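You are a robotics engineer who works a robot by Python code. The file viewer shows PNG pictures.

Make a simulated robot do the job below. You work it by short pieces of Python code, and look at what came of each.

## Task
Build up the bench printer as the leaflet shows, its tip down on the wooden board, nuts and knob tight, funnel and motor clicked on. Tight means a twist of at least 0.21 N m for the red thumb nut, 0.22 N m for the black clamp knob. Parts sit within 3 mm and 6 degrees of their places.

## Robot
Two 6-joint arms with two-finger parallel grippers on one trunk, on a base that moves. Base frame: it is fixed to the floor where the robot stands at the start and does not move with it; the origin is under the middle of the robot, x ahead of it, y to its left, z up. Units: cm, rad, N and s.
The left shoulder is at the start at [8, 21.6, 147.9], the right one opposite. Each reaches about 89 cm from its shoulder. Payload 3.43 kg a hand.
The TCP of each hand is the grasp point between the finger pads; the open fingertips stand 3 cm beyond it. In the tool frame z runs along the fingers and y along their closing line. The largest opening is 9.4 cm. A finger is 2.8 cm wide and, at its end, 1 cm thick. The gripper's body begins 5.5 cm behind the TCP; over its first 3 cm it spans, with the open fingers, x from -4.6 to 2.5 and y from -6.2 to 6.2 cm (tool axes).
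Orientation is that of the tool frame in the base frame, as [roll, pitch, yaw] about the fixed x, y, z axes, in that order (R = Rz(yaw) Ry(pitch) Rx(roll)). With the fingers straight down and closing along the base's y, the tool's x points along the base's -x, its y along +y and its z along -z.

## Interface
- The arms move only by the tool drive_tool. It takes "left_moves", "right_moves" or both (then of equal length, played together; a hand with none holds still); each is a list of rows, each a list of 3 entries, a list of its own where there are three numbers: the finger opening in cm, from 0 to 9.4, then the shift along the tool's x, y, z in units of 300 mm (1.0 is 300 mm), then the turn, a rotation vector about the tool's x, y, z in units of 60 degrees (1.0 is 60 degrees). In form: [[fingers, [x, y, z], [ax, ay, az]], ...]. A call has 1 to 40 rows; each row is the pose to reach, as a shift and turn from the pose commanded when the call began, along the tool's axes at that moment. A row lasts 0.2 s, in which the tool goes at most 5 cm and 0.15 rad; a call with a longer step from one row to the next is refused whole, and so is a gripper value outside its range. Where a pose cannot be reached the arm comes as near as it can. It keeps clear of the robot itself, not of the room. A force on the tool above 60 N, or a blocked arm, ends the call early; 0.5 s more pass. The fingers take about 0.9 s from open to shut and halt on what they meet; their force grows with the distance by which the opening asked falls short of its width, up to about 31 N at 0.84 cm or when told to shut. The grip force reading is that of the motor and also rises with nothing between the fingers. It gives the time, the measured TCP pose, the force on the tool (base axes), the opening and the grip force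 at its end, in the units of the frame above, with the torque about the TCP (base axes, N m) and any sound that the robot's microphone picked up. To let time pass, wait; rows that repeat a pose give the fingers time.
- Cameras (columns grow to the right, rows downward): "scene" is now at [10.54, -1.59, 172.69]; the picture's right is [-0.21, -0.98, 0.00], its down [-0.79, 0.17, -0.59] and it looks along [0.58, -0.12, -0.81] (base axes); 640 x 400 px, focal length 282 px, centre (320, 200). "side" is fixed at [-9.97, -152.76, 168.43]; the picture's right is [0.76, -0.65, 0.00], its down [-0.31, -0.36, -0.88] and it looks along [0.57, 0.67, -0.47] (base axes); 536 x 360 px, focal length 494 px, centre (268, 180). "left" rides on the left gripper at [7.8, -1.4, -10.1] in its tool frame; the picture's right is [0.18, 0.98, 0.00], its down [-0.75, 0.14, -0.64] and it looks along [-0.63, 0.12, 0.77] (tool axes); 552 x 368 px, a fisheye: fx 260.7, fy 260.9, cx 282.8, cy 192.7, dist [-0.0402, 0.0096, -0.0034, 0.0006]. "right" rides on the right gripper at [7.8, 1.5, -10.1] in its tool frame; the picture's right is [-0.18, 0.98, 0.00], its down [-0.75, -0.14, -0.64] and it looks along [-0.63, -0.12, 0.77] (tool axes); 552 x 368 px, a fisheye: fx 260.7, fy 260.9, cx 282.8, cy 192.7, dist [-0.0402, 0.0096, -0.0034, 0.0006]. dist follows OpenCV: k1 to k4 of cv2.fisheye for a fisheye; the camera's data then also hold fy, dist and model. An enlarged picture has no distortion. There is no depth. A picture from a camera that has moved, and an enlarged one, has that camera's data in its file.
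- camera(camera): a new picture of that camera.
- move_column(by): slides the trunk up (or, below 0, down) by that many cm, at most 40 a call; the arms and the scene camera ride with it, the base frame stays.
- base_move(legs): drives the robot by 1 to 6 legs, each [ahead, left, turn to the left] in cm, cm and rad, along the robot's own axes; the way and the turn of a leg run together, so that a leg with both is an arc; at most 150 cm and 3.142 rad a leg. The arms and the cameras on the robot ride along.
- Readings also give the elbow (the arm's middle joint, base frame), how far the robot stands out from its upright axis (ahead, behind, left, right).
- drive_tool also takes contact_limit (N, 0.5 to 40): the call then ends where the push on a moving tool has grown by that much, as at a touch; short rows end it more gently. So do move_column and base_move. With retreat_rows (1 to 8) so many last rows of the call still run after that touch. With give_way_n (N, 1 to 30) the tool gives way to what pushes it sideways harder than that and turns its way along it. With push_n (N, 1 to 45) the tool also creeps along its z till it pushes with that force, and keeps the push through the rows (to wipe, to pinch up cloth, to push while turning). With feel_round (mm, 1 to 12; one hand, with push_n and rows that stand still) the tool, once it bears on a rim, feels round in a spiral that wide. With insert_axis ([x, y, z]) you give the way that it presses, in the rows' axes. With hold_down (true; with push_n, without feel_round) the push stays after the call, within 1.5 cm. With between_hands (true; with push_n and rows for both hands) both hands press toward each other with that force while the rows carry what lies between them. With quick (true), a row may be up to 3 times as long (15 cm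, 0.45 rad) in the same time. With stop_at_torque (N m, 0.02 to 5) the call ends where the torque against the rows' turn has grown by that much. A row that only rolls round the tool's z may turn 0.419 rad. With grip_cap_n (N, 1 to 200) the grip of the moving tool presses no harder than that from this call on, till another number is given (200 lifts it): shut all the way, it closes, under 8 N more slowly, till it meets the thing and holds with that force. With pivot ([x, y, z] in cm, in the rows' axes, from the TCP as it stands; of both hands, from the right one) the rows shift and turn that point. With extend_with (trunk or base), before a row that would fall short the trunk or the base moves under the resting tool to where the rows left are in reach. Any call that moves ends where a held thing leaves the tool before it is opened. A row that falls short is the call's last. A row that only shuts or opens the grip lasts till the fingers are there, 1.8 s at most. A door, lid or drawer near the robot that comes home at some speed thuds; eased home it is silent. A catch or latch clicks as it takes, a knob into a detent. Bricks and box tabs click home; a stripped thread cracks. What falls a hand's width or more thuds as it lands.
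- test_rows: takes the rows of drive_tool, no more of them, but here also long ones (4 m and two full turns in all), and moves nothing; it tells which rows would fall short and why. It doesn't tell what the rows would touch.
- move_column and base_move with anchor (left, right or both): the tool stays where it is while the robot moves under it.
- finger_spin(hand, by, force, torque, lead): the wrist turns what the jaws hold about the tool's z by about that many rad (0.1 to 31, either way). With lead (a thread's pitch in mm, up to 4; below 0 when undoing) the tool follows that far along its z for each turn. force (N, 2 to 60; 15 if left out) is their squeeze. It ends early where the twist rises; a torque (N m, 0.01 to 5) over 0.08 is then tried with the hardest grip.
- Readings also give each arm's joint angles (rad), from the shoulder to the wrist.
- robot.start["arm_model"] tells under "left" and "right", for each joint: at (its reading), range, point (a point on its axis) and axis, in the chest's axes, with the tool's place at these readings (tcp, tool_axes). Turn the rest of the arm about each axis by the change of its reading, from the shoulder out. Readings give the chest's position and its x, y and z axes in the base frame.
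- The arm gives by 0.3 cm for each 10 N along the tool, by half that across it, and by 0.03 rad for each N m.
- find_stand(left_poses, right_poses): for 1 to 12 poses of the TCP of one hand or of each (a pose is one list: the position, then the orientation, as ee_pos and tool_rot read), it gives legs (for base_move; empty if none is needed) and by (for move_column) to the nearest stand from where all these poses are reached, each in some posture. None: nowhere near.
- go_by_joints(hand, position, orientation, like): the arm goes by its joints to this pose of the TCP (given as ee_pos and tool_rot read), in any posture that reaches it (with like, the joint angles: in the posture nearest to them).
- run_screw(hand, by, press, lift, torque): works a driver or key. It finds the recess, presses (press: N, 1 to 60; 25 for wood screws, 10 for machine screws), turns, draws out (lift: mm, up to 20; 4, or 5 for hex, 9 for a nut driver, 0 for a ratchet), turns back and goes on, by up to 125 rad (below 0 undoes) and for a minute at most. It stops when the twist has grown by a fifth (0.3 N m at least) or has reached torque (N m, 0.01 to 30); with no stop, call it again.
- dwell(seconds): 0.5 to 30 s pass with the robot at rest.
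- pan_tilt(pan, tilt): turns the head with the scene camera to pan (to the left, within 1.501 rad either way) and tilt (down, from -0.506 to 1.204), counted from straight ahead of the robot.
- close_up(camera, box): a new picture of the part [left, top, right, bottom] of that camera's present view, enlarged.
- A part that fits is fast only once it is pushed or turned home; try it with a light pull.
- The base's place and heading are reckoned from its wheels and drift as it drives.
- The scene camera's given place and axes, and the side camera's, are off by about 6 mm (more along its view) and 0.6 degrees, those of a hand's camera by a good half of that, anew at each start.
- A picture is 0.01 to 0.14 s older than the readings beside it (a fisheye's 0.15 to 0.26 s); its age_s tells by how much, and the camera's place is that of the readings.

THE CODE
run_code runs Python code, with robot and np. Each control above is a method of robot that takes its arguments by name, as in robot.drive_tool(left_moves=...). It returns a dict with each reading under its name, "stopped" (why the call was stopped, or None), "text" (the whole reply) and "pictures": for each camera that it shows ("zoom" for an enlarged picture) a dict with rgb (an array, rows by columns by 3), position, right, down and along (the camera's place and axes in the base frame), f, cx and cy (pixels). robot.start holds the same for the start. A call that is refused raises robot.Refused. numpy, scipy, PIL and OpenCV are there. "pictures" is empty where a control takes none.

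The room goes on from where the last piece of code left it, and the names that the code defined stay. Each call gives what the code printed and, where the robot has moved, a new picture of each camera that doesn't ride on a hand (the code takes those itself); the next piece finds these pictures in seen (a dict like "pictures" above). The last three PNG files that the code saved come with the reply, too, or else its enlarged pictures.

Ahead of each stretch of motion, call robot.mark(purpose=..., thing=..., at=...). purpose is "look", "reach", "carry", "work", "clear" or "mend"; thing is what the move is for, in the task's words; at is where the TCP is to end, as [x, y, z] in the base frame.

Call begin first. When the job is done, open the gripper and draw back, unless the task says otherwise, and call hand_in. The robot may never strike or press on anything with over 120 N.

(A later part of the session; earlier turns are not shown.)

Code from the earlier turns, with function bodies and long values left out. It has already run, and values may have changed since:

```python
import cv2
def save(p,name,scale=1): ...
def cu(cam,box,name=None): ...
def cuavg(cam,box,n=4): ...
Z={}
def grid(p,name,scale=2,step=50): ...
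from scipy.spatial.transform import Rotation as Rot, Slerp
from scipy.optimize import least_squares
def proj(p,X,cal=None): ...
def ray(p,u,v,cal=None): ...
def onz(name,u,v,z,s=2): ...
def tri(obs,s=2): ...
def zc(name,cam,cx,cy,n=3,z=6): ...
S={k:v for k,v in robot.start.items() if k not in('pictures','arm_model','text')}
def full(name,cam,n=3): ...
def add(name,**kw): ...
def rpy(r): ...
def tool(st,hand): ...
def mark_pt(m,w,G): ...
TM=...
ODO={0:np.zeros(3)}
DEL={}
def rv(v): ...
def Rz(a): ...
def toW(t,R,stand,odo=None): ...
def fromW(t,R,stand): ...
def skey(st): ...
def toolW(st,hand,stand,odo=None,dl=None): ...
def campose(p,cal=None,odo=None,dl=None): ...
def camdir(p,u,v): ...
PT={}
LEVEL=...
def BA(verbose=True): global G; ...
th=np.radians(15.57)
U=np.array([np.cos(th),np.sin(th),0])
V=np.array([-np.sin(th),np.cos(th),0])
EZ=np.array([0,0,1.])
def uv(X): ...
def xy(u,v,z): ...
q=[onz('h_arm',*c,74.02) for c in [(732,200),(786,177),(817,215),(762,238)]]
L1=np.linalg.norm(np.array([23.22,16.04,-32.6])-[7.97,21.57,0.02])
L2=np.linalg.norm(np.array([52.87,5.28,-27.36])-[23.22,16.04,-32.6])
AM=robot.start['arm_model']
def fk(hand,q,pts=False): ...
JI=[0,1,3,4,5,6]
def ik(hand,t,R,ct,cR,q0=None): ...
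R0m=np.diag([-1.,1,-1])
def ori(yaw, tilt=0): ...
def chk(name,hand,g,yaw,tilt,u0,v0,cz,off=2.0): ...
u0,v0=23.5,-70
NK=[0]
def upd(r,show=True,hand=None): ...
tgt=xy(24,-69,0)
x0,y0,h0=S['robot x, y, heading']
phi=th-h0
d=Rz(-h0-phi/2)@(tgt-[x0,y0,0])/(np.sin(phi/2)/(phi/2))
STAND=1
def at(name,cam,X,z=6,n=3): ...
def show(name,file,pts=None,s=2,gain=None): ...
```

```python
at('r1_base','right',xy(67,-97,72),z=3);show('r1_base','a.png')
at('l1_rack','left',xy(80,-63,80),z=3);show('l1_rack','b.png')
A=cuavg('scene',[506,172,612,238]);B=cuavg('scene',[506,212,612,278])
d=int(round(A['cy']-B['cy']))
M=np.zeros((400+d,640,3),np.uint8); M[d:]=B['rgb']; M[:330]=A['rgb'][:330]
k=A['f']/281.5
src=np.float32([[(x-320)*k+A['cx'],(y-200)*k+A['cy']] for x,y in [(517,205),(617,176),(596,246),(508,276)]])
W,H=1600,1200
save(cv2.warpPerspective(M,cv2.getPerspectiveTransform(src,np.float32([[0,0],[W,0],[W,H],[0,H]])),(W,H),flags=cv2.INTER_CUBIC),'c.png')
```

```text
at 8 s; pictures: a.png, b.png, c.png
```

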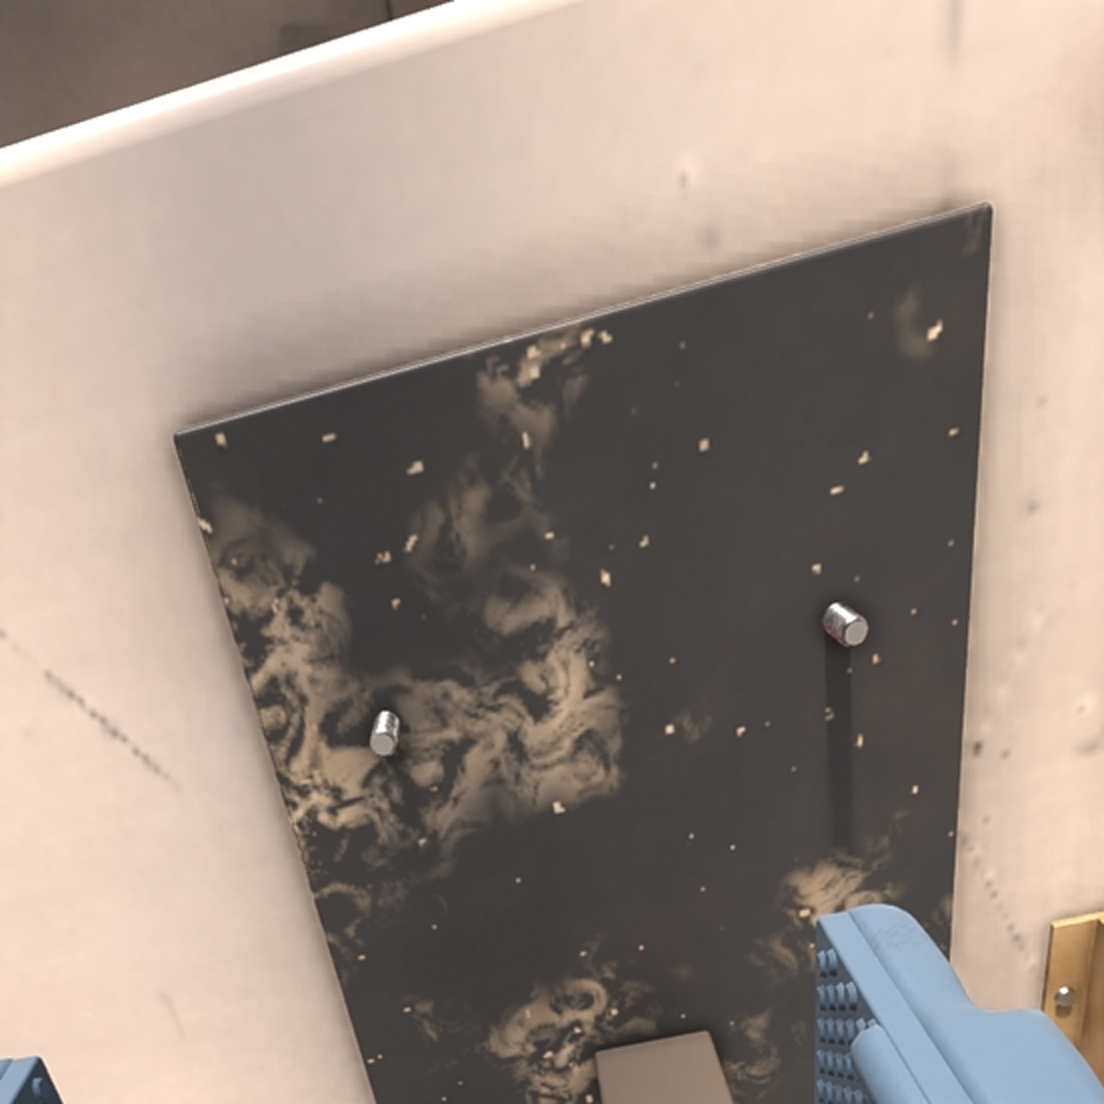

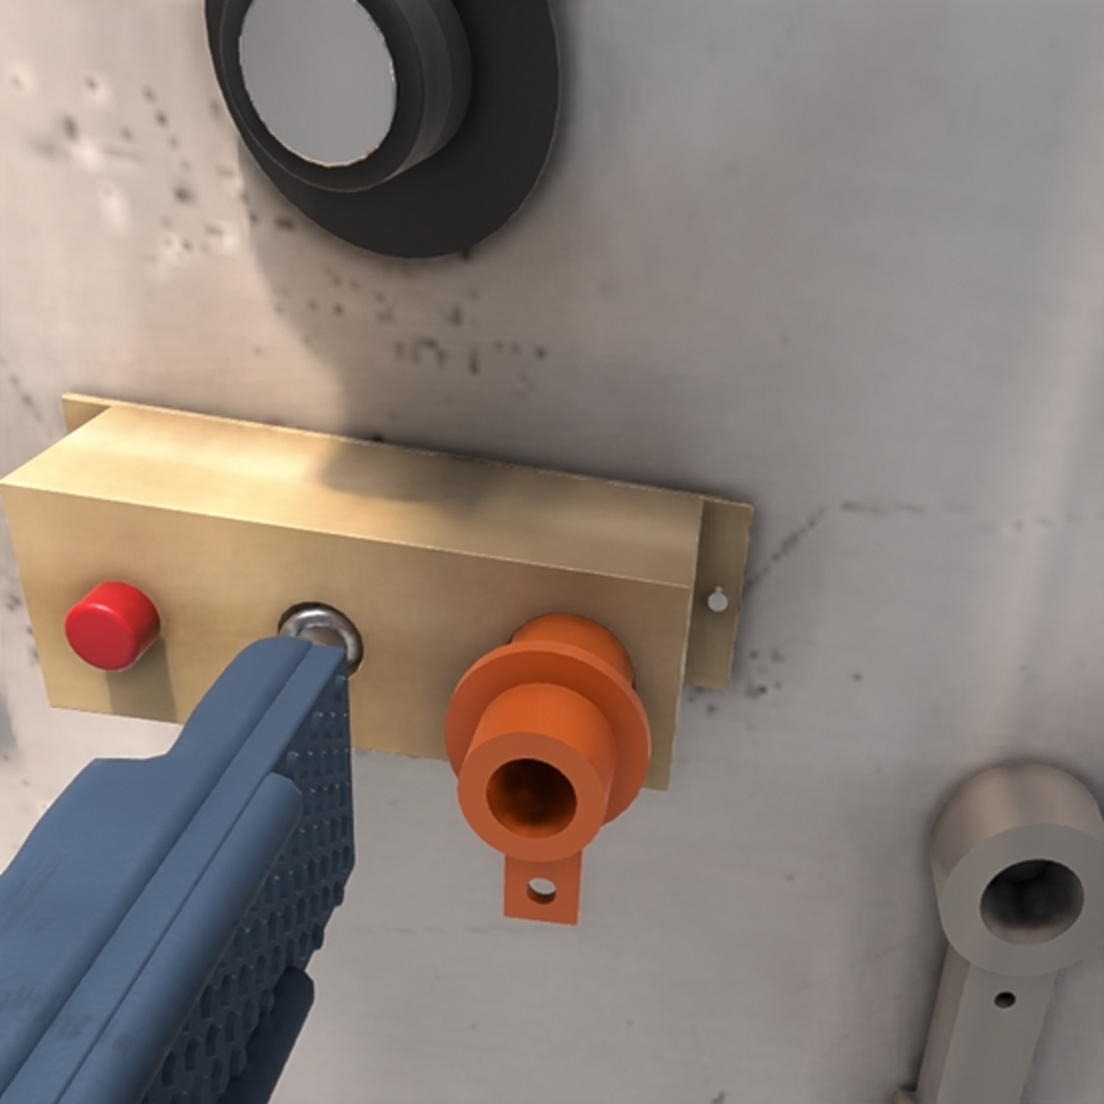

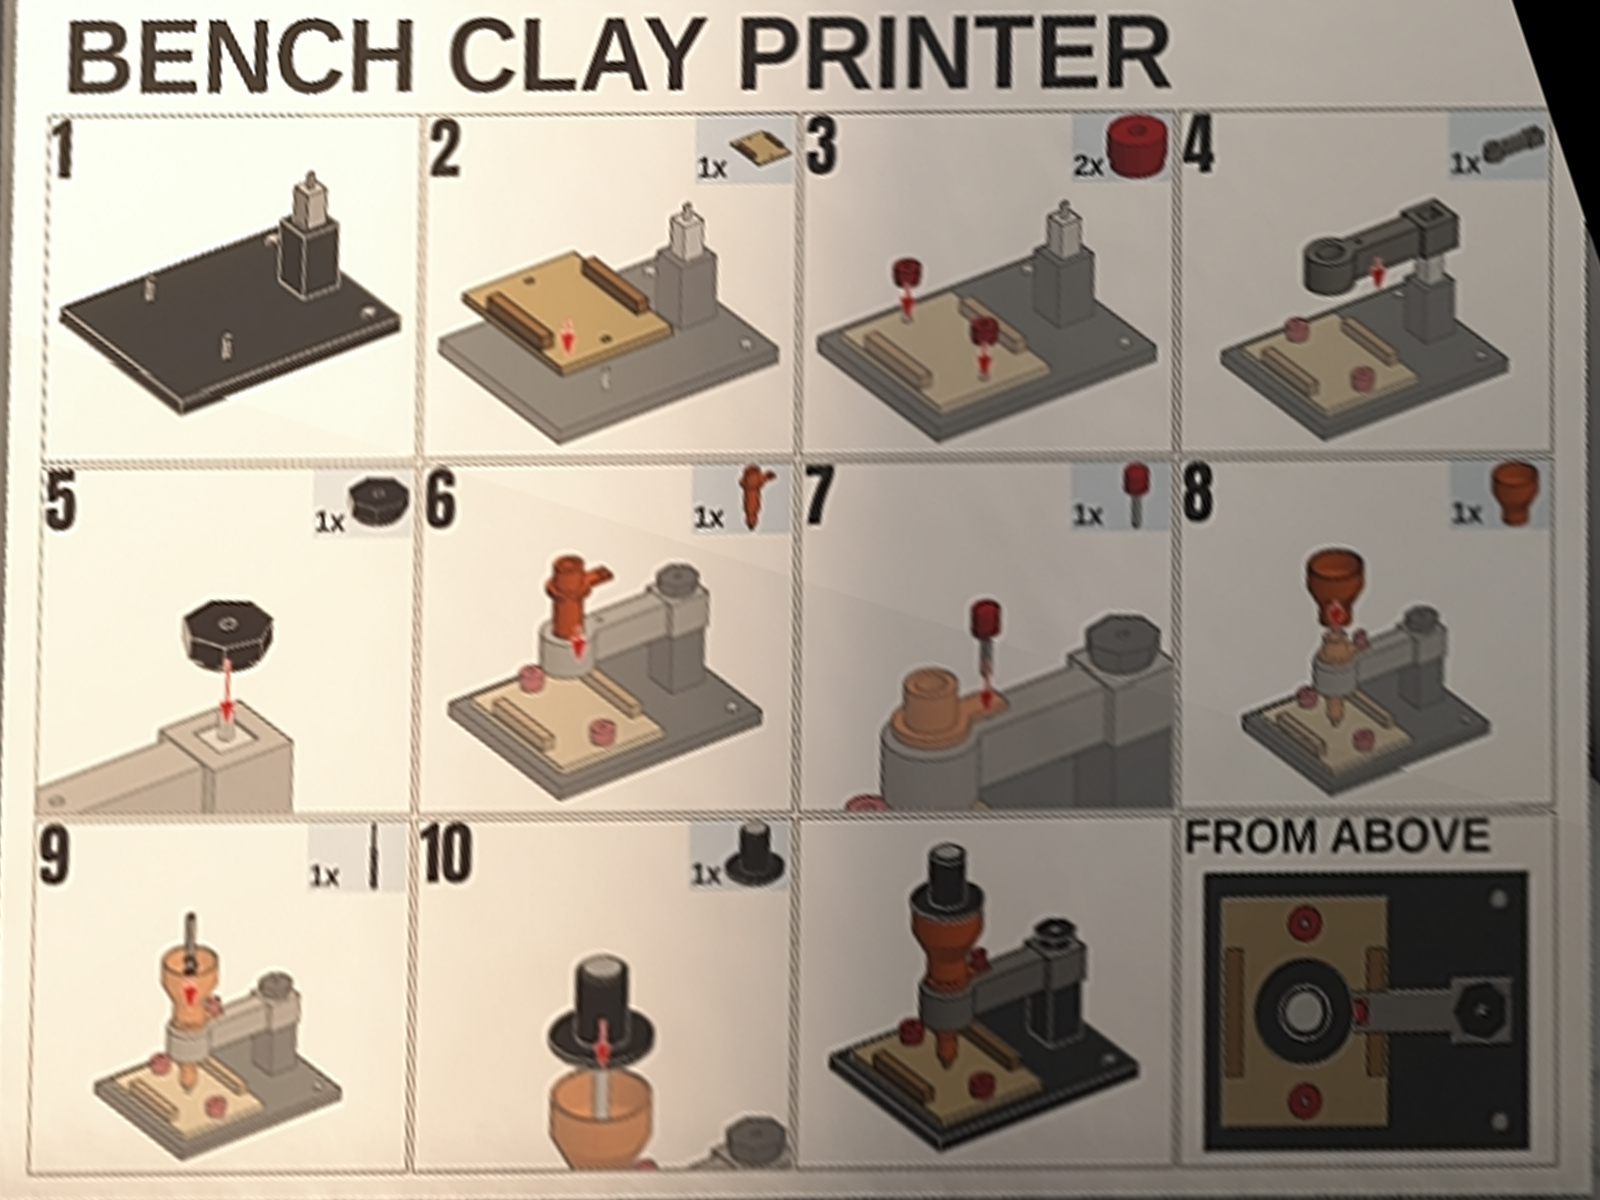

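```python
add('h1_base',studL_top=(587,566),studR_top=(1022,464),boltL=(377,132),boltR=(872,27),base_BL=(298,93),sh_FL=(624,92),sh_FR=(751,64),pb_FL=(602,193),rack_FR=(186,226),rack_BR=(141,62),pin=(85,136),k1=(611,633),k2=(745,726),k3=(719,494),k4=(1010,704),k5=(449,443),k6=(697,281),k7=(1094,725),k8=(517,741))
add('r1_base',studL_top=(855,632),studR_top=(382,743),k1=(816,568),k2=(704,444),k3=(669,729),k4=(416,467),k5=(915,789),k6=(641,947),k7=(329,437),k8=(954,432),pb_FL=(708,1031),base_FR=(175,438))
add('s_base2',k1=(232,230),k2=(268,339),k3=(447,223),k4=(526,473),k5=(256,65),k6=(619,115),k7=(584,531),k8=(66,230))
add('h1_rack',motor=(846,391),rack_FL=(499,160),rack_FR=(1040,42),rackfoot_FL=(478,266))
add('l1_rack',rack_FL=(689,587),rack_FR=(0,484),rack_BR=(51,707),barrel=(531,796),tabhole=(542,890),armring=(1032,901),armpin=(1005,999),pin=(105,630),rackfoot_FL=(753,506))
TM+=[('h1_base','right','s+1',1134,64),('h1_base','right','s+2',1211,49),('s1_rg','right','s+2',372,283),('s1_rg','right','s-2',544,331),('s1_rg','right','s-1',618,353),('s1_rg','right','t++',262,588),('s1_rg','right','t-+',314,545),('s1_rg','right','t+-',632,707),('r1_base','right','t++',817,917),('l1_rack','left','t+-',345,648),('l1_rack','left','t--',355,862)]
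BA()
def chest(): return toW(np.array(S['chest position'],float),np.array(S['chest axes'],float).T,STAND)
ct,cR=chest();print(uv(ct),np.degrees(np.arctan2(cR[1,0],cR[0,0])-th),cR)
for h,n in(('left','l1_rack'),('right','r1_base')):
    p=Z[n];t,R=tool(p['state'],h);print(R.T@(p['position']-t),R.T@p['along'],R.T@p['right'])
    a,B=fk(h,S[h+'_joint angles']);print(np.array(S['chest axes']).T@a+S['chest position']-t)
for k in DEL: print(k,DEL[k][:3],DEL[k][3:]*1000)
for k in ['studL_top','studR_top','studL_bot','k1','nutA','nutB','knob','barrel','tabhole','pin','auger','motor','funnel','bd_hL','bd_hR','spot1']: print(k,uv(PT[k]))
```

```text
rms 0.5284445406202654 bad [('l1_rack', 'pin', np.float64(3.4)), ('r_f', 't-+', np.float64(4.4))]
scene [ 0.091 -0.211  1.078] [ 0.609 -0.232  0.101] sd [0.096 0.103 0.117] [0.069 0.068 0.059]
side [ 0.005 -0.429 -0.104] [-0.039 -0.08   0.165] sd [0.179 0.153 0.228] [0.057 0.066 0.045]
left [0.098 0.054 0.084] [ 0.072 -0.369  0.06 ] sd [0.016 0.038 0.053] [0.085 0.06  0.052]
right [0.493 0.251 0.267] [ 0.022 -0.279  0.047] sd [0.014 0.038 0.052] [0.077 0.058 0.055]
G [ 2.424  3.939  2.156 -6.41   1.372  3.003  0.099]
odo 1 [-0.571  0.534] -0.0079 [0.086 0.088 0.001]
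[ 21.634 -62.974 147.86 ] -1.5468211251518404 [[ 0.97  -0.242  0.   ]
 [ 0.242  0.97  -0.   ]
 [-0.     0.     1.   ]]
[  7.768  -1.246 -10.12 ] [-0.63   0.116  0.768] [0.182 0.983 0.001]
[-0.061 -0.03   0.082]
[  7.613   1.391 -10.118] [-0.631 -0.117  0.767] [-0.184  0.983 -0.001]
[-0.053 -0.113  0.018]
(0.0, 'left') [-0.036  0.025 -0.015] [0.479 0.268 0.108]
(0.0, 'right') [ 0.027 -0.032 -0.002] [-0.787 -0.499 -0.171]
(0.0, 'scene') [ 0.008  0.006 -0.002] [ 0.225 -0.311 -0.394]
(1.0, 'left') [-0.015 -0.018  0.015] [-0.123  0.037 -0.481]
(1.0, 'right') [0.02  0.027 0.001] [ 0.048  0.277 -0.365]
(1.0, 'scene') [-0.005 -0.008  0.001] [-0.266  0.178  0.4  ]
studL_top [ 67.407 -86.992  73.826]
studR_top [  67.406 -100.988   73.826]
studL_bot [ 67.389 -87.034  71.539]
k1 [ 65.993 -87.546  71.545]
nutA [ 57.548 -77.884  71.678]
nutB [  83.201 -117.611   71.675]
knob [ 100.767 -108.776   71.673]
barrel [ 82.368 -63.535  83.89 ]
tabhole [ 86.694 -63.51   81.3  ]
pin [ 82.375 -74.986  78.922]
auger [ 82.413 -69.987  87.747]
motor [ 70.15  -69.349  76.823]
funnel [ 94.789 -24.911  78.432]
bd_hL [ 67.021 -21.969  72.235]
bd_hR [ 66.834 -35.926  72.232]
spot1 [ 56.308 -37.931  69.983]
at 8 s; pictures: none, as the robot has not moved
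```

```python
for a in (('L0','R0','h0'),('l1_rack','r1_base','h1_base')):
    P=[np.array(Z[n]['position']) for n in a];print([round(np.linalg.norm(P[i]-P[i-1]),3) for i in range(3)],[p[2] for p in P],[Z[n]['along'][2] for n in a],[Z[n]['right'][2] for n in a],[np.arctan2(Z[n]['along'][1],Z[n]['along'][0]).round(4) for n in a])
r=upd(robot.base_move(legs=[[0,-7.5,0]]));STAND=2;ODO[2]=ODO[1].copy()
at('h2_base','scene',xy(73,-89,73));show('h2_base','a.png')
at('r2_base','right',xy(67,-97,72),z=3);show('r2_base','b.png')
at('l2_rack','left',xy(80,-68,80),z=3);show('l2_rack','c.png')
```

```text
[np.float64(71.895), np.float64(37.691), np.float64(73.95)] [np.float64(109.95), np.float64(111.37), np.float64(172.69)] [np.float64(-0.7661), np.float64(-0.7673), np.float64(-0.8075)] [np.float64(-0.0008), np.float64(0.0001), np.float64(0.0)] [np.float64(0.1831), np.float64(-0.1846), np.float64(-0.2075)]
[np.float64(71.796), np.float64(37.769), np.float64(73.949)] [np.float64(110.02), np.float64(111.41), np.float64(172.69)] [np.float64(-0.7673), np.float64(-0.7666), np.float64(-0.8075)] [np.float64(0.0004), np.float64(0.001), np.float64(0.0)] [np.float64(0.4377), np.float64(0.0695), np.float64(0.0451)]
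clock: 9.7
left_ee_pos: [90.23, -44.87, 99.93]
left_tool_rot: [3.137, -0.001, -2.89]
left_contact_force: [0.3, 0.1, -0.1]
left_ft_torque: [0.02, 0.01, 0.01]
left_gripper_width: 9.38
left_finger_force: 0.1
left_joint angles: [-0.349, 0.36, 0.0, 1.491, 0.0, -1.85, 0.347]
left_elbow: [58.74, -41.65, 115.14]
right_ee_pos: [92.45, -85.24, 101.16]
right_tool_rot: [3.138, 0.0, -2.889]
right_contact_force: [0.1, -0.3, 0.1]
right_ft_torque: [0.04, 0.01, -0.01]
right_gripper_width: 9.41
right_finger_force: 0.1
right_joint angles: [0.333, 0.14, 0.0, 1.845, 0.0, -1.984, -0.333]
right_elbow: [62.0, -82.59, 112.14]
trunk travel left (down, up): [-81.0, 3.0]
robot x, y, heading: [39.76, -62.82, 0.256]
chest position: [40.26, -63.34, 147.79]
stops so far: 1
at 10 s; pictures: scene, side, a.png, b.png, c.png
```

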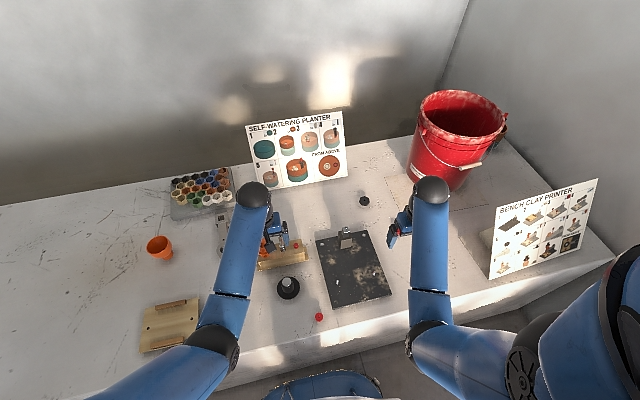

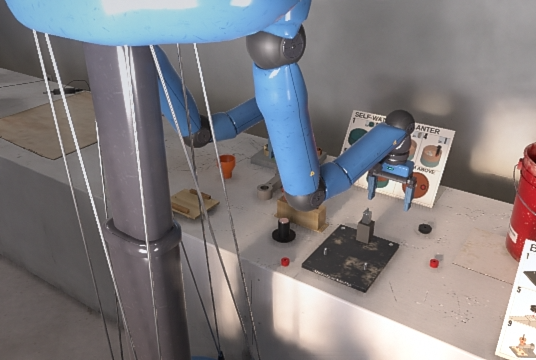

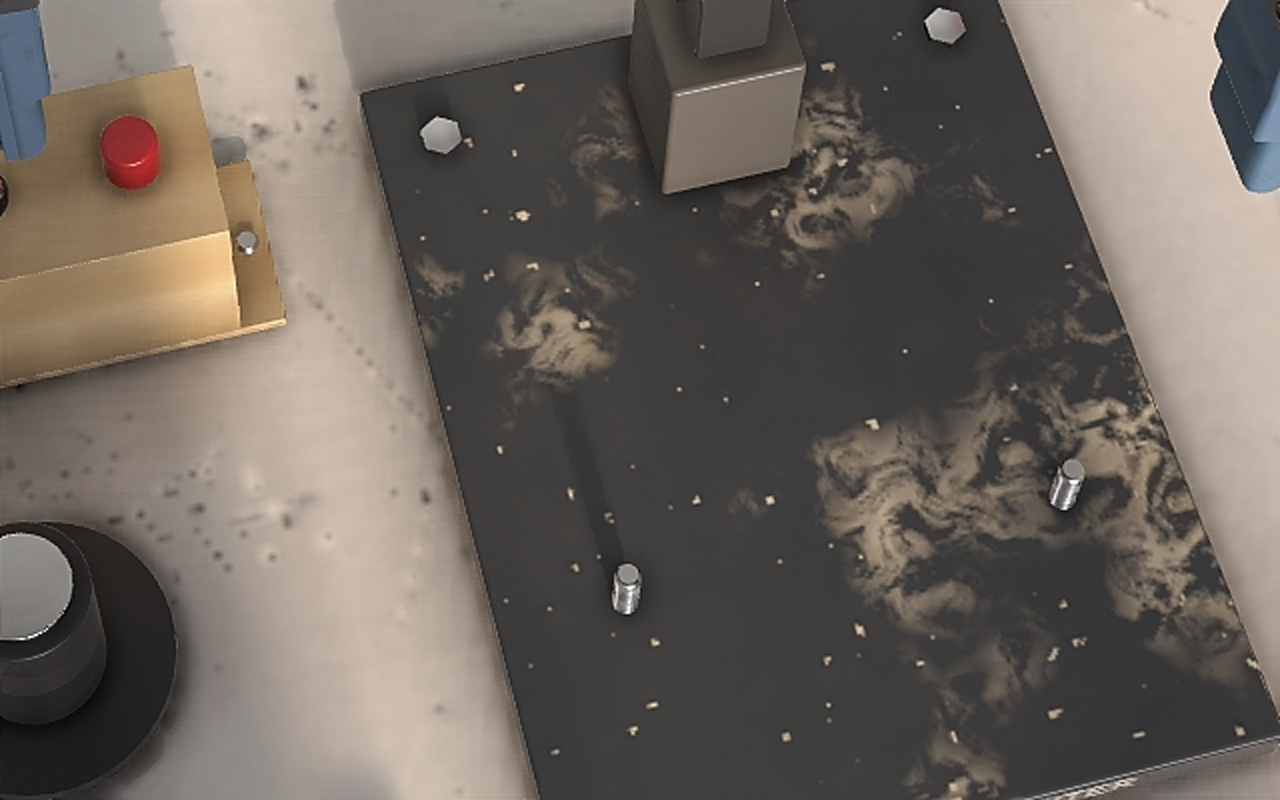

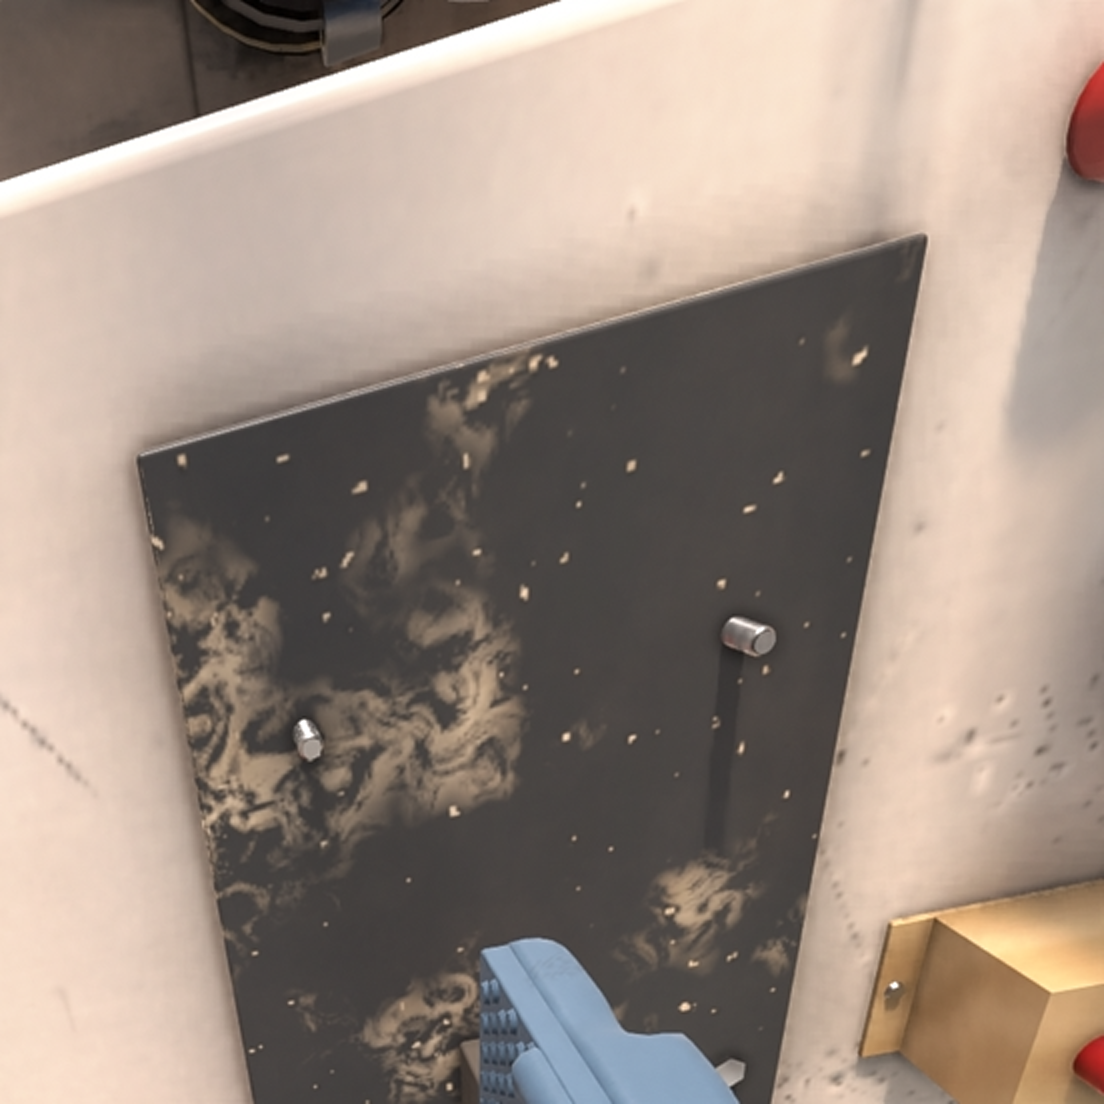

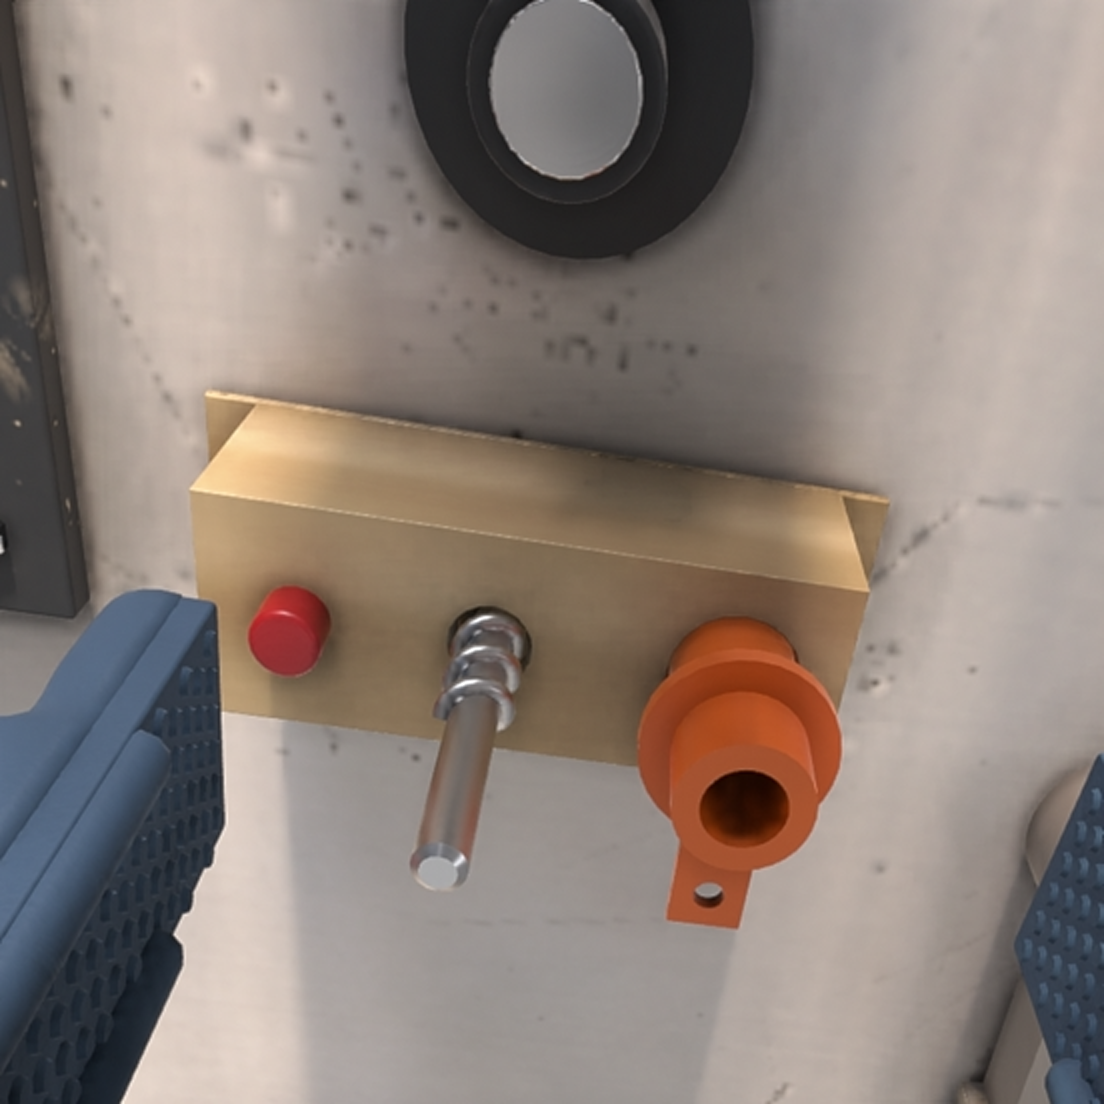

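```python
r=robot.camera(camera='left');print(r.keys());print(r['text'])
print(S['chest axes'])
for n in ['h2_base','r2_base','l2_rack']: print(Z[n]['position'],Z[n]['right']*1000,Z[n]['along']*1000)
r=robot.test_rows(left_moves=[[9.4,[0,0,0],[0,0,0]]]);print(r.keys());print(r['text'])
```

```text
dict_keys(['stopped', 'text', 'taken', 'pictures'])
taken
[[0.9683, 0.2497, -0.0003], [-0.2497, 0.9683, 0.003], [0.001, -0.0028, 1.0]]
[ 50.89 -62.27 172.68] [  45.  -999.    -2.9] [ 588.6   28.8 -807.9]
[ 84.7  -85.76 111.4 ] [-68.4 997.6   4.5] [ 639.4   47.4 -767.3]
[ 83.09 -48.2  109.89] [-424.   905.7    3.3] [ 580.9  274.7 -766.2]
dict_keys(['stopped', 'text', 'every row is in reach', 'pictures'])
every row is in reach
at 10 s; pictures: scene, side
```

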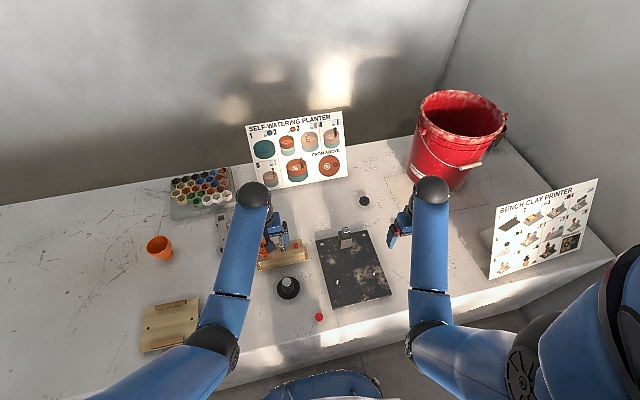

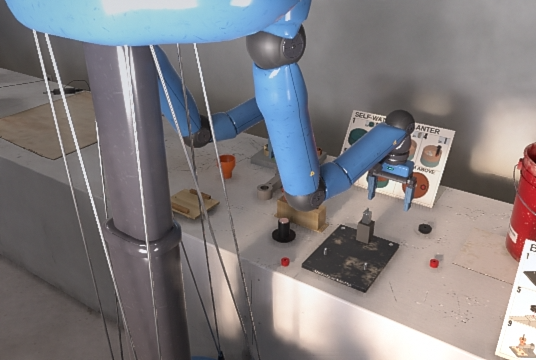

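```python
add('h2_base',studL_top=(627,574),studR_top=(1073,470),boltL=(440,133),boltR=(944,24),base_BL=(362,95),sh_FL=(673,95),sh_FR=(805,66),pb_FL=(665,194),rack_FR=(228,232),rack_BR=(191,65),pin=(129,140),k1=(655,642),k2=(786,737),k3=(770,500),k4=(1054,714),k5=(500,450),k6=(758,284),k7=(1139,734),k8=(555,751))
add('r2_base',studL_top=(764,640),studR_top=(311,747),k1=(721,583),k2=(631,465),k3=(566,736),k4=(361,487),k5=(786,794),k7=(282,458),k8=(865,453),base_FR=(138,458),rack_FR=(1051,993))
add('l2_rack',rack_FL=(869,591),rack_FR=(191,490),barrel=(744,807),tabhole=(708,895),pin=(284,638),rackfoot_FL=(889,502),auger=(437,873),motor=(566,92))
add('l1_rack',pin=(103,632))
LEVEL[0]+=['k%d'%i for i in range(1,9)]
at('s2_rg','side',S['right_ee_pos']+np.array([0,0,4]));show('s2_rg','c.png')
BA()
at('h2_board','scene',(PT['bd_hL']+PT['bd_hR'])/2);show('h2_board','a.png')
at('h2_knob','scene',xy(90,-105,75));show('h2_knob','b.png')
ct,cR=chest();print(uv(ct),np.degrees(np.arctan2(cR[1,0],cR[0,0])-th))
MS={'left':[],'right':[]}
def orth(p):
    M=np.array([p['right'],p['down'],p['along']]).T;U_,_,Vt=np.linalg.svd(M);return U_@Vt
for h,ns in(('left',['L0','l1_rack','l2_rack']),('right',['R0','r1_base','r2_base'])):
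    for n in ns:
        p=Z[n];t,R=tool(p['state'],h);MS[h].append((R.T@(p['position']-t),R.T@orth(p)))
def tool(st,hand):
    if hand+'_best' in st: return st[hand+'_best']
    return np.array(st[hand+'_ee_pos'],float),rpy(st[hand+'_tool_rot'])
def upd(r,show=True,hand=None):
    NK[0]+=1
    S.update({k:v for k,v in r.items() if k not in('pictures','text')});S['key']=float(NK[0])
    for h in MS:
        S.pop(h+'_best',None)
        if hand not in (None,h): continue
        t,R=tool(S,h);p=robot.camera(camera=h)['pictures'][h];cR=orth(p)
        MS[h].append((R.T@(p['position']-t),R.T@cR))
        mt=np.median([m[0] for m in MS[h]],0);mR=Rot.from_matrix([m[1] for m in MS[h]]).mean().as_matrix()
        Rb=Rot.from_matrix([R,cR@mR.T]).mean().as_matrix();t2=p['position']-Rb@mt
        if np.linalg.norm(t2-t)>.25: print('note: camera and TCP readings differ',t2-t)
        S[h+'_best']=((t+t2)/2,Rb)
    if show:
        other={'left':'right_','right':'left_',None:'#'}[hand]
        print('\n'.join(l for l in r['text'].split('\n') if not l.startswith((other,'stands out','head pan','robot x','trunk travel')) and 'elbow' not in l and 'tool_rot' not in l and 'ee_pos' not in l))
        for h in ([hand] if hand else MS): where(h)
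    return r
def cur(h): return toW(*tool(S,h),STAND)
def where(h):
    t,R=cur(h);z=uv(R[:,2]);y=uv(R[:,1]);print(h,'uvz',uv(t).round(2),'yaw',np.degrees(np.arctan2(-y[0],y[1])).round(2),'lean u,v',np.degrees(np.arcsin(z[:2])).round(2))
def curve(h,wps,blend=4.):
    # wps: [(t,R,w),...] in world; corners rounded; returns dense samples
    t0,R0_=cur(h);pts=[(t0,R0_,GW[h])]+list(wps)
    Q=np.array([np.r_[t,Rot.from_matrix(R@R0_.T).as_rotvec()*30,w*.01] for t,R,w in pts])
    out=[Q[0]]
    for i in range(1,len(Q)-1):
        a,b=Q[i-1]-Q[i],Q[i+1]-Q[i];la,lb=np.linalg.norm(a),np.linalg.norm(b)
        bl=blend[i-1] if np.ndim(blend) else blend
        pa=Q[i]+a*min(.5,bl/la);pb=Q[i]+b*min(.5,bl/lb)
        for s in np.linspace(0,1,15): out.append((1-s)**2*pa+2*s*(1-s)*Q[i]+s*s*pb)
    out.append(Q[-1]);out=np.array(out)
    d=np.diff(out,axis=0);L=np.r_[0,np.cumsum(np.maximum(np.linalg.norm(d[:,:3],axis=1),np.linalg.norm(d[:,3:6],axis=1))+np.abs(d[:,6])+1e-9)]
    return out,L,t0,R0_
def prof(n,ramp=.3):
    x=(np.arange(n)+.5)/n;v=np.sin(np.pi/2*np.minimum(1,np.minimum(x,1-x)/ramp));return np.cumsum(v)/v.sum()
def rows_of(h,c,n):
    out,L,t0,R0_=c;rows=[];poses=[]
    for s in prof(n)*L[-1]:
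        q=np.array([np.interp(s,L,out[:,j]) for j in range(7)])
        rows.append([float(np.clip(q[6]*100,0,9.4)),(R0_.T@(q[:3]-t0)/30).tolist(),(R0_.T@q[3:6]/30/(np.pi/3)).tolist()]);poses.append((q[:3],rv(q[3:6]/30)@R0_))
    return rows,poses
GW={'left':9.4,'right':9.4}
def go(left=None,right=None,speed=3.2,n=None,blend=4.,test=False,hold=0,quiet=False,**kw):
    W={h:w for h,w in(('left',left),('right',right)) if w};C={h:curve(h,W[h],blend[h] if isinstance(blend,dict) else blend) for h in W}
    if n is None: n=int(min(40-hold,max(4,np.ceil(max(c[1][-1] for c in C.values())*1.28/speed))))
    args={}
    for h in W:
        rows,poses=rows_of(h,C[h],n);args[h+'_moves']=rows+[rows[-1]]*hold
        if test:
            q=S[h+'_joint angles'];ct,cR=chest();m=[]
            for t,R in poses: q,e,mg,P=ik(h,t,R,ct,cR,q);m.append((e,mg,P[3][2]))
            m=np.array(m);print(h,n,'rows; ik err',m[:,0].max().round(2),'margin',m[:,1].min().round(2),'elbow z',m[:,2].min().round(0),'q',q.round(2))
    if test: print(robot.test_rows(**args)['text']);return
    r=robot.drive_tool(**args,**kw)
    for h in W: GW[h]=W[h][-1][2]
    return upd(r,not quiet,list(W)[0] if len(W)==1 else None)
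def mark(purpose,thing,X): robot.mark(purpose=purpose,thing=thing,at=[float(a) for a in fromW(X,np.eye(3),STAND)[0]])
rail=np.mean([PT['r1_'+k] for k in('FL','FR','BL','BR')],0);d=uv(PT['bd_hL']-PT['bd_hR']);byaw=np.degrees(np.arctan2(-d[0],d[1]));print(uv(rail),byaw)
def P3(X,z): return np.array([X[0],X[1],z])
go(left=[(P3(rail,103.8),ori(-90+byaw),4.5)],right=[(P3(PT['nutB'],104),ori(0),5.5)],test=True)
```

```text
rms 0.5386132338446038 bad [('r_f', 't-+', np.float64(4.6))]
scene [ 0.088 -0.218  0.977] [ 0.614 -0.195  0.131] sd [0.093 0.096 0.107] [0.063 0.064 0.054]
side [ 0.036 -0.373 -0.337] [-0.026 -0.07   0.179] sd [0.173 0.143 0.203] [0.052 0.063 0.043]
left [0.103 0.054 0.069] [ 0.066 -0.39   0.061] sd [0.015 0.038 0.053] [0.08  0.058 0.05 ]
right [0.491 0.251 0.25 ] [ 0.009 -0.268  0.077] sd [0.013 0.037 0.052] [0.072 0.055 0.051]
G [ 2.431  3.942  2.157 -6.42   1.373  3.004  0.105]
odo 1 [-0.544  0.456] -0.0078 [0.08  0.082 0.001]
odo 2 [-0.578  0.611] -0.0071 [0.082 0.087 0.001]
[ 21.442 -70.8   147.79 ] -1.5163491506400895
[ 60.953 -28.872  73.563] -0.7888407828509829
left 19 rows; ik err 0.0 margin -0.07 elbow z 112.0 q [ 0.61  0.11  0.    1.97  0.   -2.07 -2.17]
right 19 rows; ik err 0.0 margin 0.02 elbow z 112.0 q [ 0.41  0.77  0.    0.92 -0.   -1.69 -0.44]
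left hand would fall short: row 11, 12, 13, 14, 15, 16, 17, 18, 19 (row 11: joint 5 at its end (1 is at the shoulder); short by 1.9 cm and 0.07 rad; no clear posture reaches the last pose from here; it does with the base -10.0 cm ahead and 0.0 to the left; it does with the tool turned by [0.244, 0.07, 0.0] rad about the base axes; with extend_with the robot looks for a place from which the rows are in reach)
at 10 s; pictures: scene, side, c.png, a.png, b.png
```

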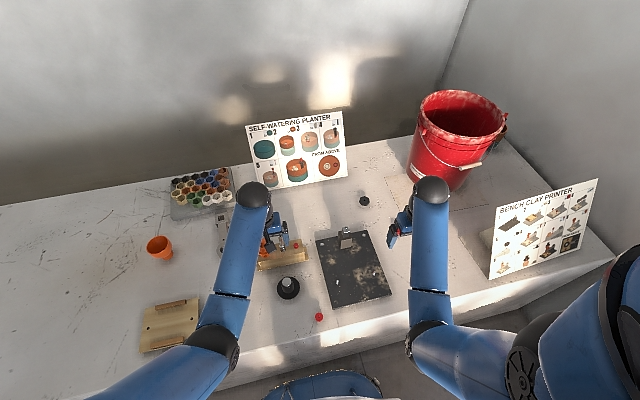

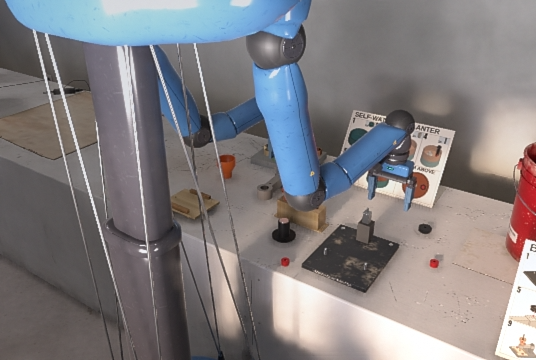

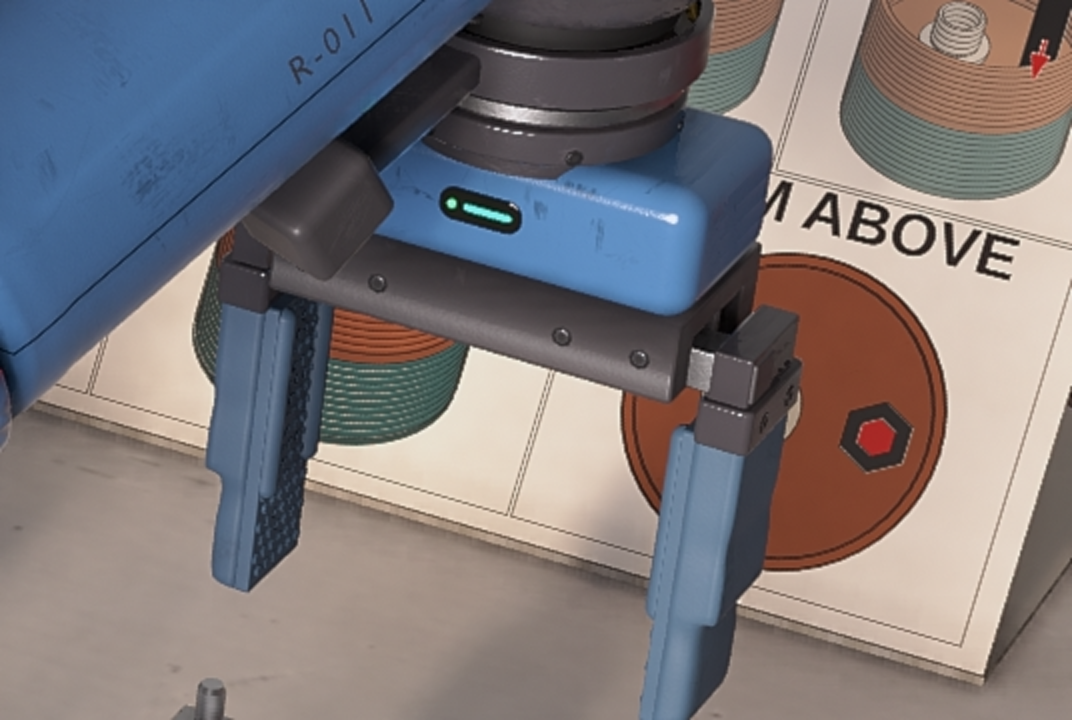

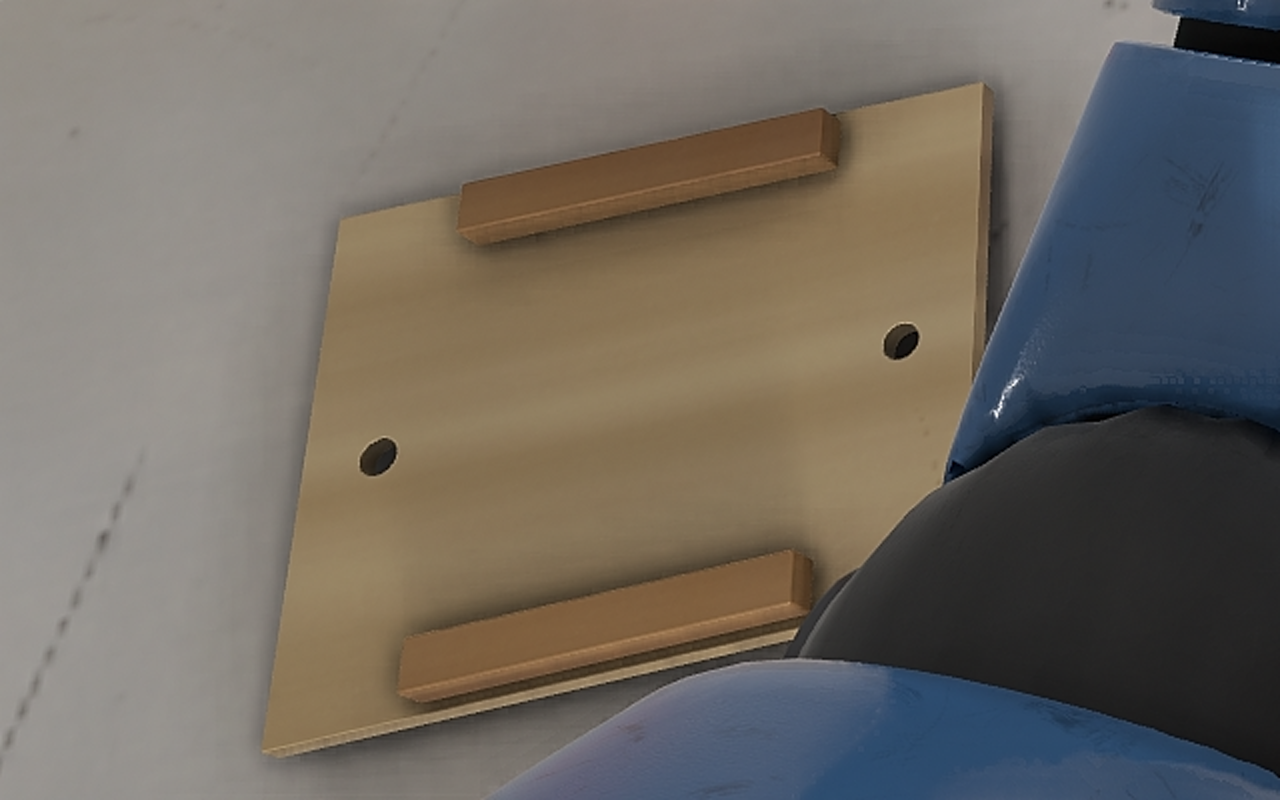

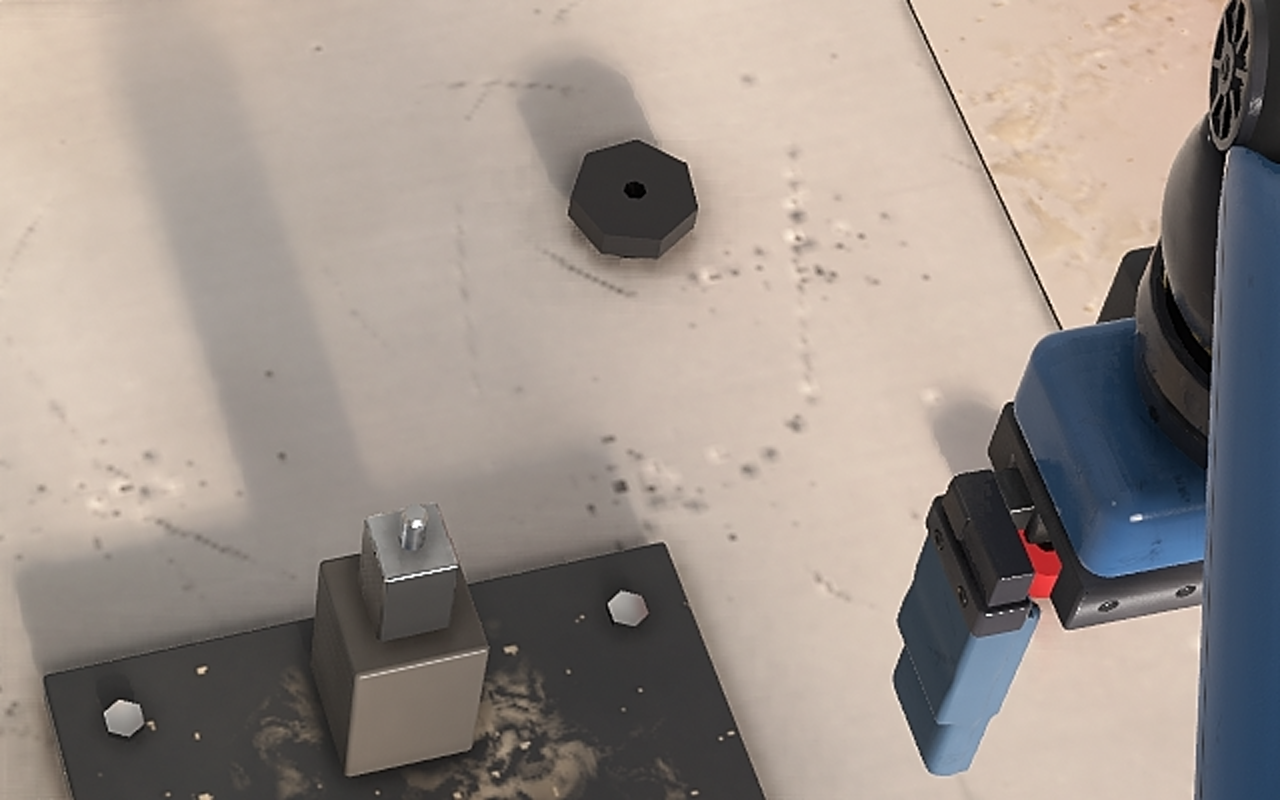

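```python
add('h2_board',bd_hL=(378,456),bd_hR=(901,341),bd_BL=(340,220),bd_BR=(983,82),bd_FL=(262,752),r1_BL=(402,637),r1_FL=(398,693),r1_BR=(792,549),r1_FR=(792,603),r2_BL=(462,184),r2_FL=(457,230),r2_BR=(822,108),r2_FR=(821,152))
add('h2_knob',knob=(635,189),boltL=(123,716),boltR=(629,606),base_BL=(45,677),base_BR=(665,543),sp_FL=(385,582),sp_FR=(458,566),sh_FL=(356,677),sh_FR=(489,646),pb_FL=(346,777),post_top=(415,515))
add('s2_rg',post_top=(211,684));add('h_base',post_top=(556,202))
TM+=[('h2_knob','right','s+1',1108,606),('h2_knob','right','s+2',1185,591),('s2_rg','right','s+2',377,283),('s2_rg','right','s-2',561,336),('s2_rg','right','s-1',639,358),('s2_rg','right','t++',249,592)]
mark('reach','wooden board',P3(rail,75.4))
r=go(left=[(P3(rail,97.5),ori(-90+byaw),4.5)],right=[(P3(PT['nutB'],100.5),ori(0),5.5)])
r=upd(robot.move_column(by=-17))
at('l3_board','left',xy(65,-27,72.5),z=2);show('l3_board','a.png',[PT[k] for k in PT if k.startswith(('bd_','r1_','r2_'))])
at('r3_nut','right',PT['nutB'],z=3);show('r3_nut','b.png',[PT['nutB'],PT['base_BR'],PT['boltR'],PT['mat']])
```

```text
note: camera and TCP readings differ [-0.042 -0.19  -0.171]
clock: 14.8
left_contact_force: [-0.3, 0.4, -0.2]
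left_ft_torque: [0.02, 0.02, 0.02]
left_gripper_width: 4.49
left_finger_force: 0.0
left_joint angles: [0.611, 0.051, 0.0, 1.829, 0.003, -1.876, -2.168]
right_contact_force: [-0.1, -0.1, -0.8]
right_ft_torque: [-0.01, 0.01, -0.02]
right_gripper_width: 5.61
right_finger_force: 0.1
right_joint angles: [0.412, 0.787, 0.0, 0.785, 0.0, -1.574, -0.436]
left joints allow a turn about the tool's z of: [0.698, -5.061]
right joints allow a turn about the tool's z of: [3.316, -2.443]
chest position: [40.17, -62.76, 147.87]
chest axes: [[0.9682, 0.2503, -0.0001], [-0.2503, 0.9682, 0.0001], [0.0001, 0.0, 1.0]]
stops so far: 1
left uvz [ 60.88 -28.57  97.5 ] yaw -90.77 lean u,v [ 0.24 -0.09]
right uvz [  83.19 -117.49  100.75] yaw -0.08 lean u,v [-0.08  0.04]
clock: 17.4
left_contact_force: [-0.1, -0.3, 0.2]
left_ft_torque: [-0.01, 0.0, 0.0]
left_gripper_width: 4.49
left_finger_force: 0.1
left_joint angles: [0.611, 0.052, 0.0, 1.827, 0.003, -1.876, -2.168]
right_contact_force: [0.0, -0.4, -0.6]
right_ft_torque: [0.01, -0.02, -0.02]
right_gripper_width: 5.61
right_finger_force: 0.0
right_joint angles: [0.412, 0.787, 0.0, 0.787, 0.0, -1.576, -0.436]
chest position: [40.14, -62.83, 130.93]
chest axes: [[0.9682, 0.2503, 0.0], [-0.2503, 0.9682, 0.0], [0.0, 0.0, 1.0]]
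stops so far: 1
left uvz [ 60.79 -28.51  80.51] yaw -90.74 lean u,v [ 0.22 -0.1 ]
right uvz [  83.17 -117.46   83.82] yaw -0.08 lean u,v [-0.07  0.04]
at 17 s; pictures: scene, side, a.png, b.png
```

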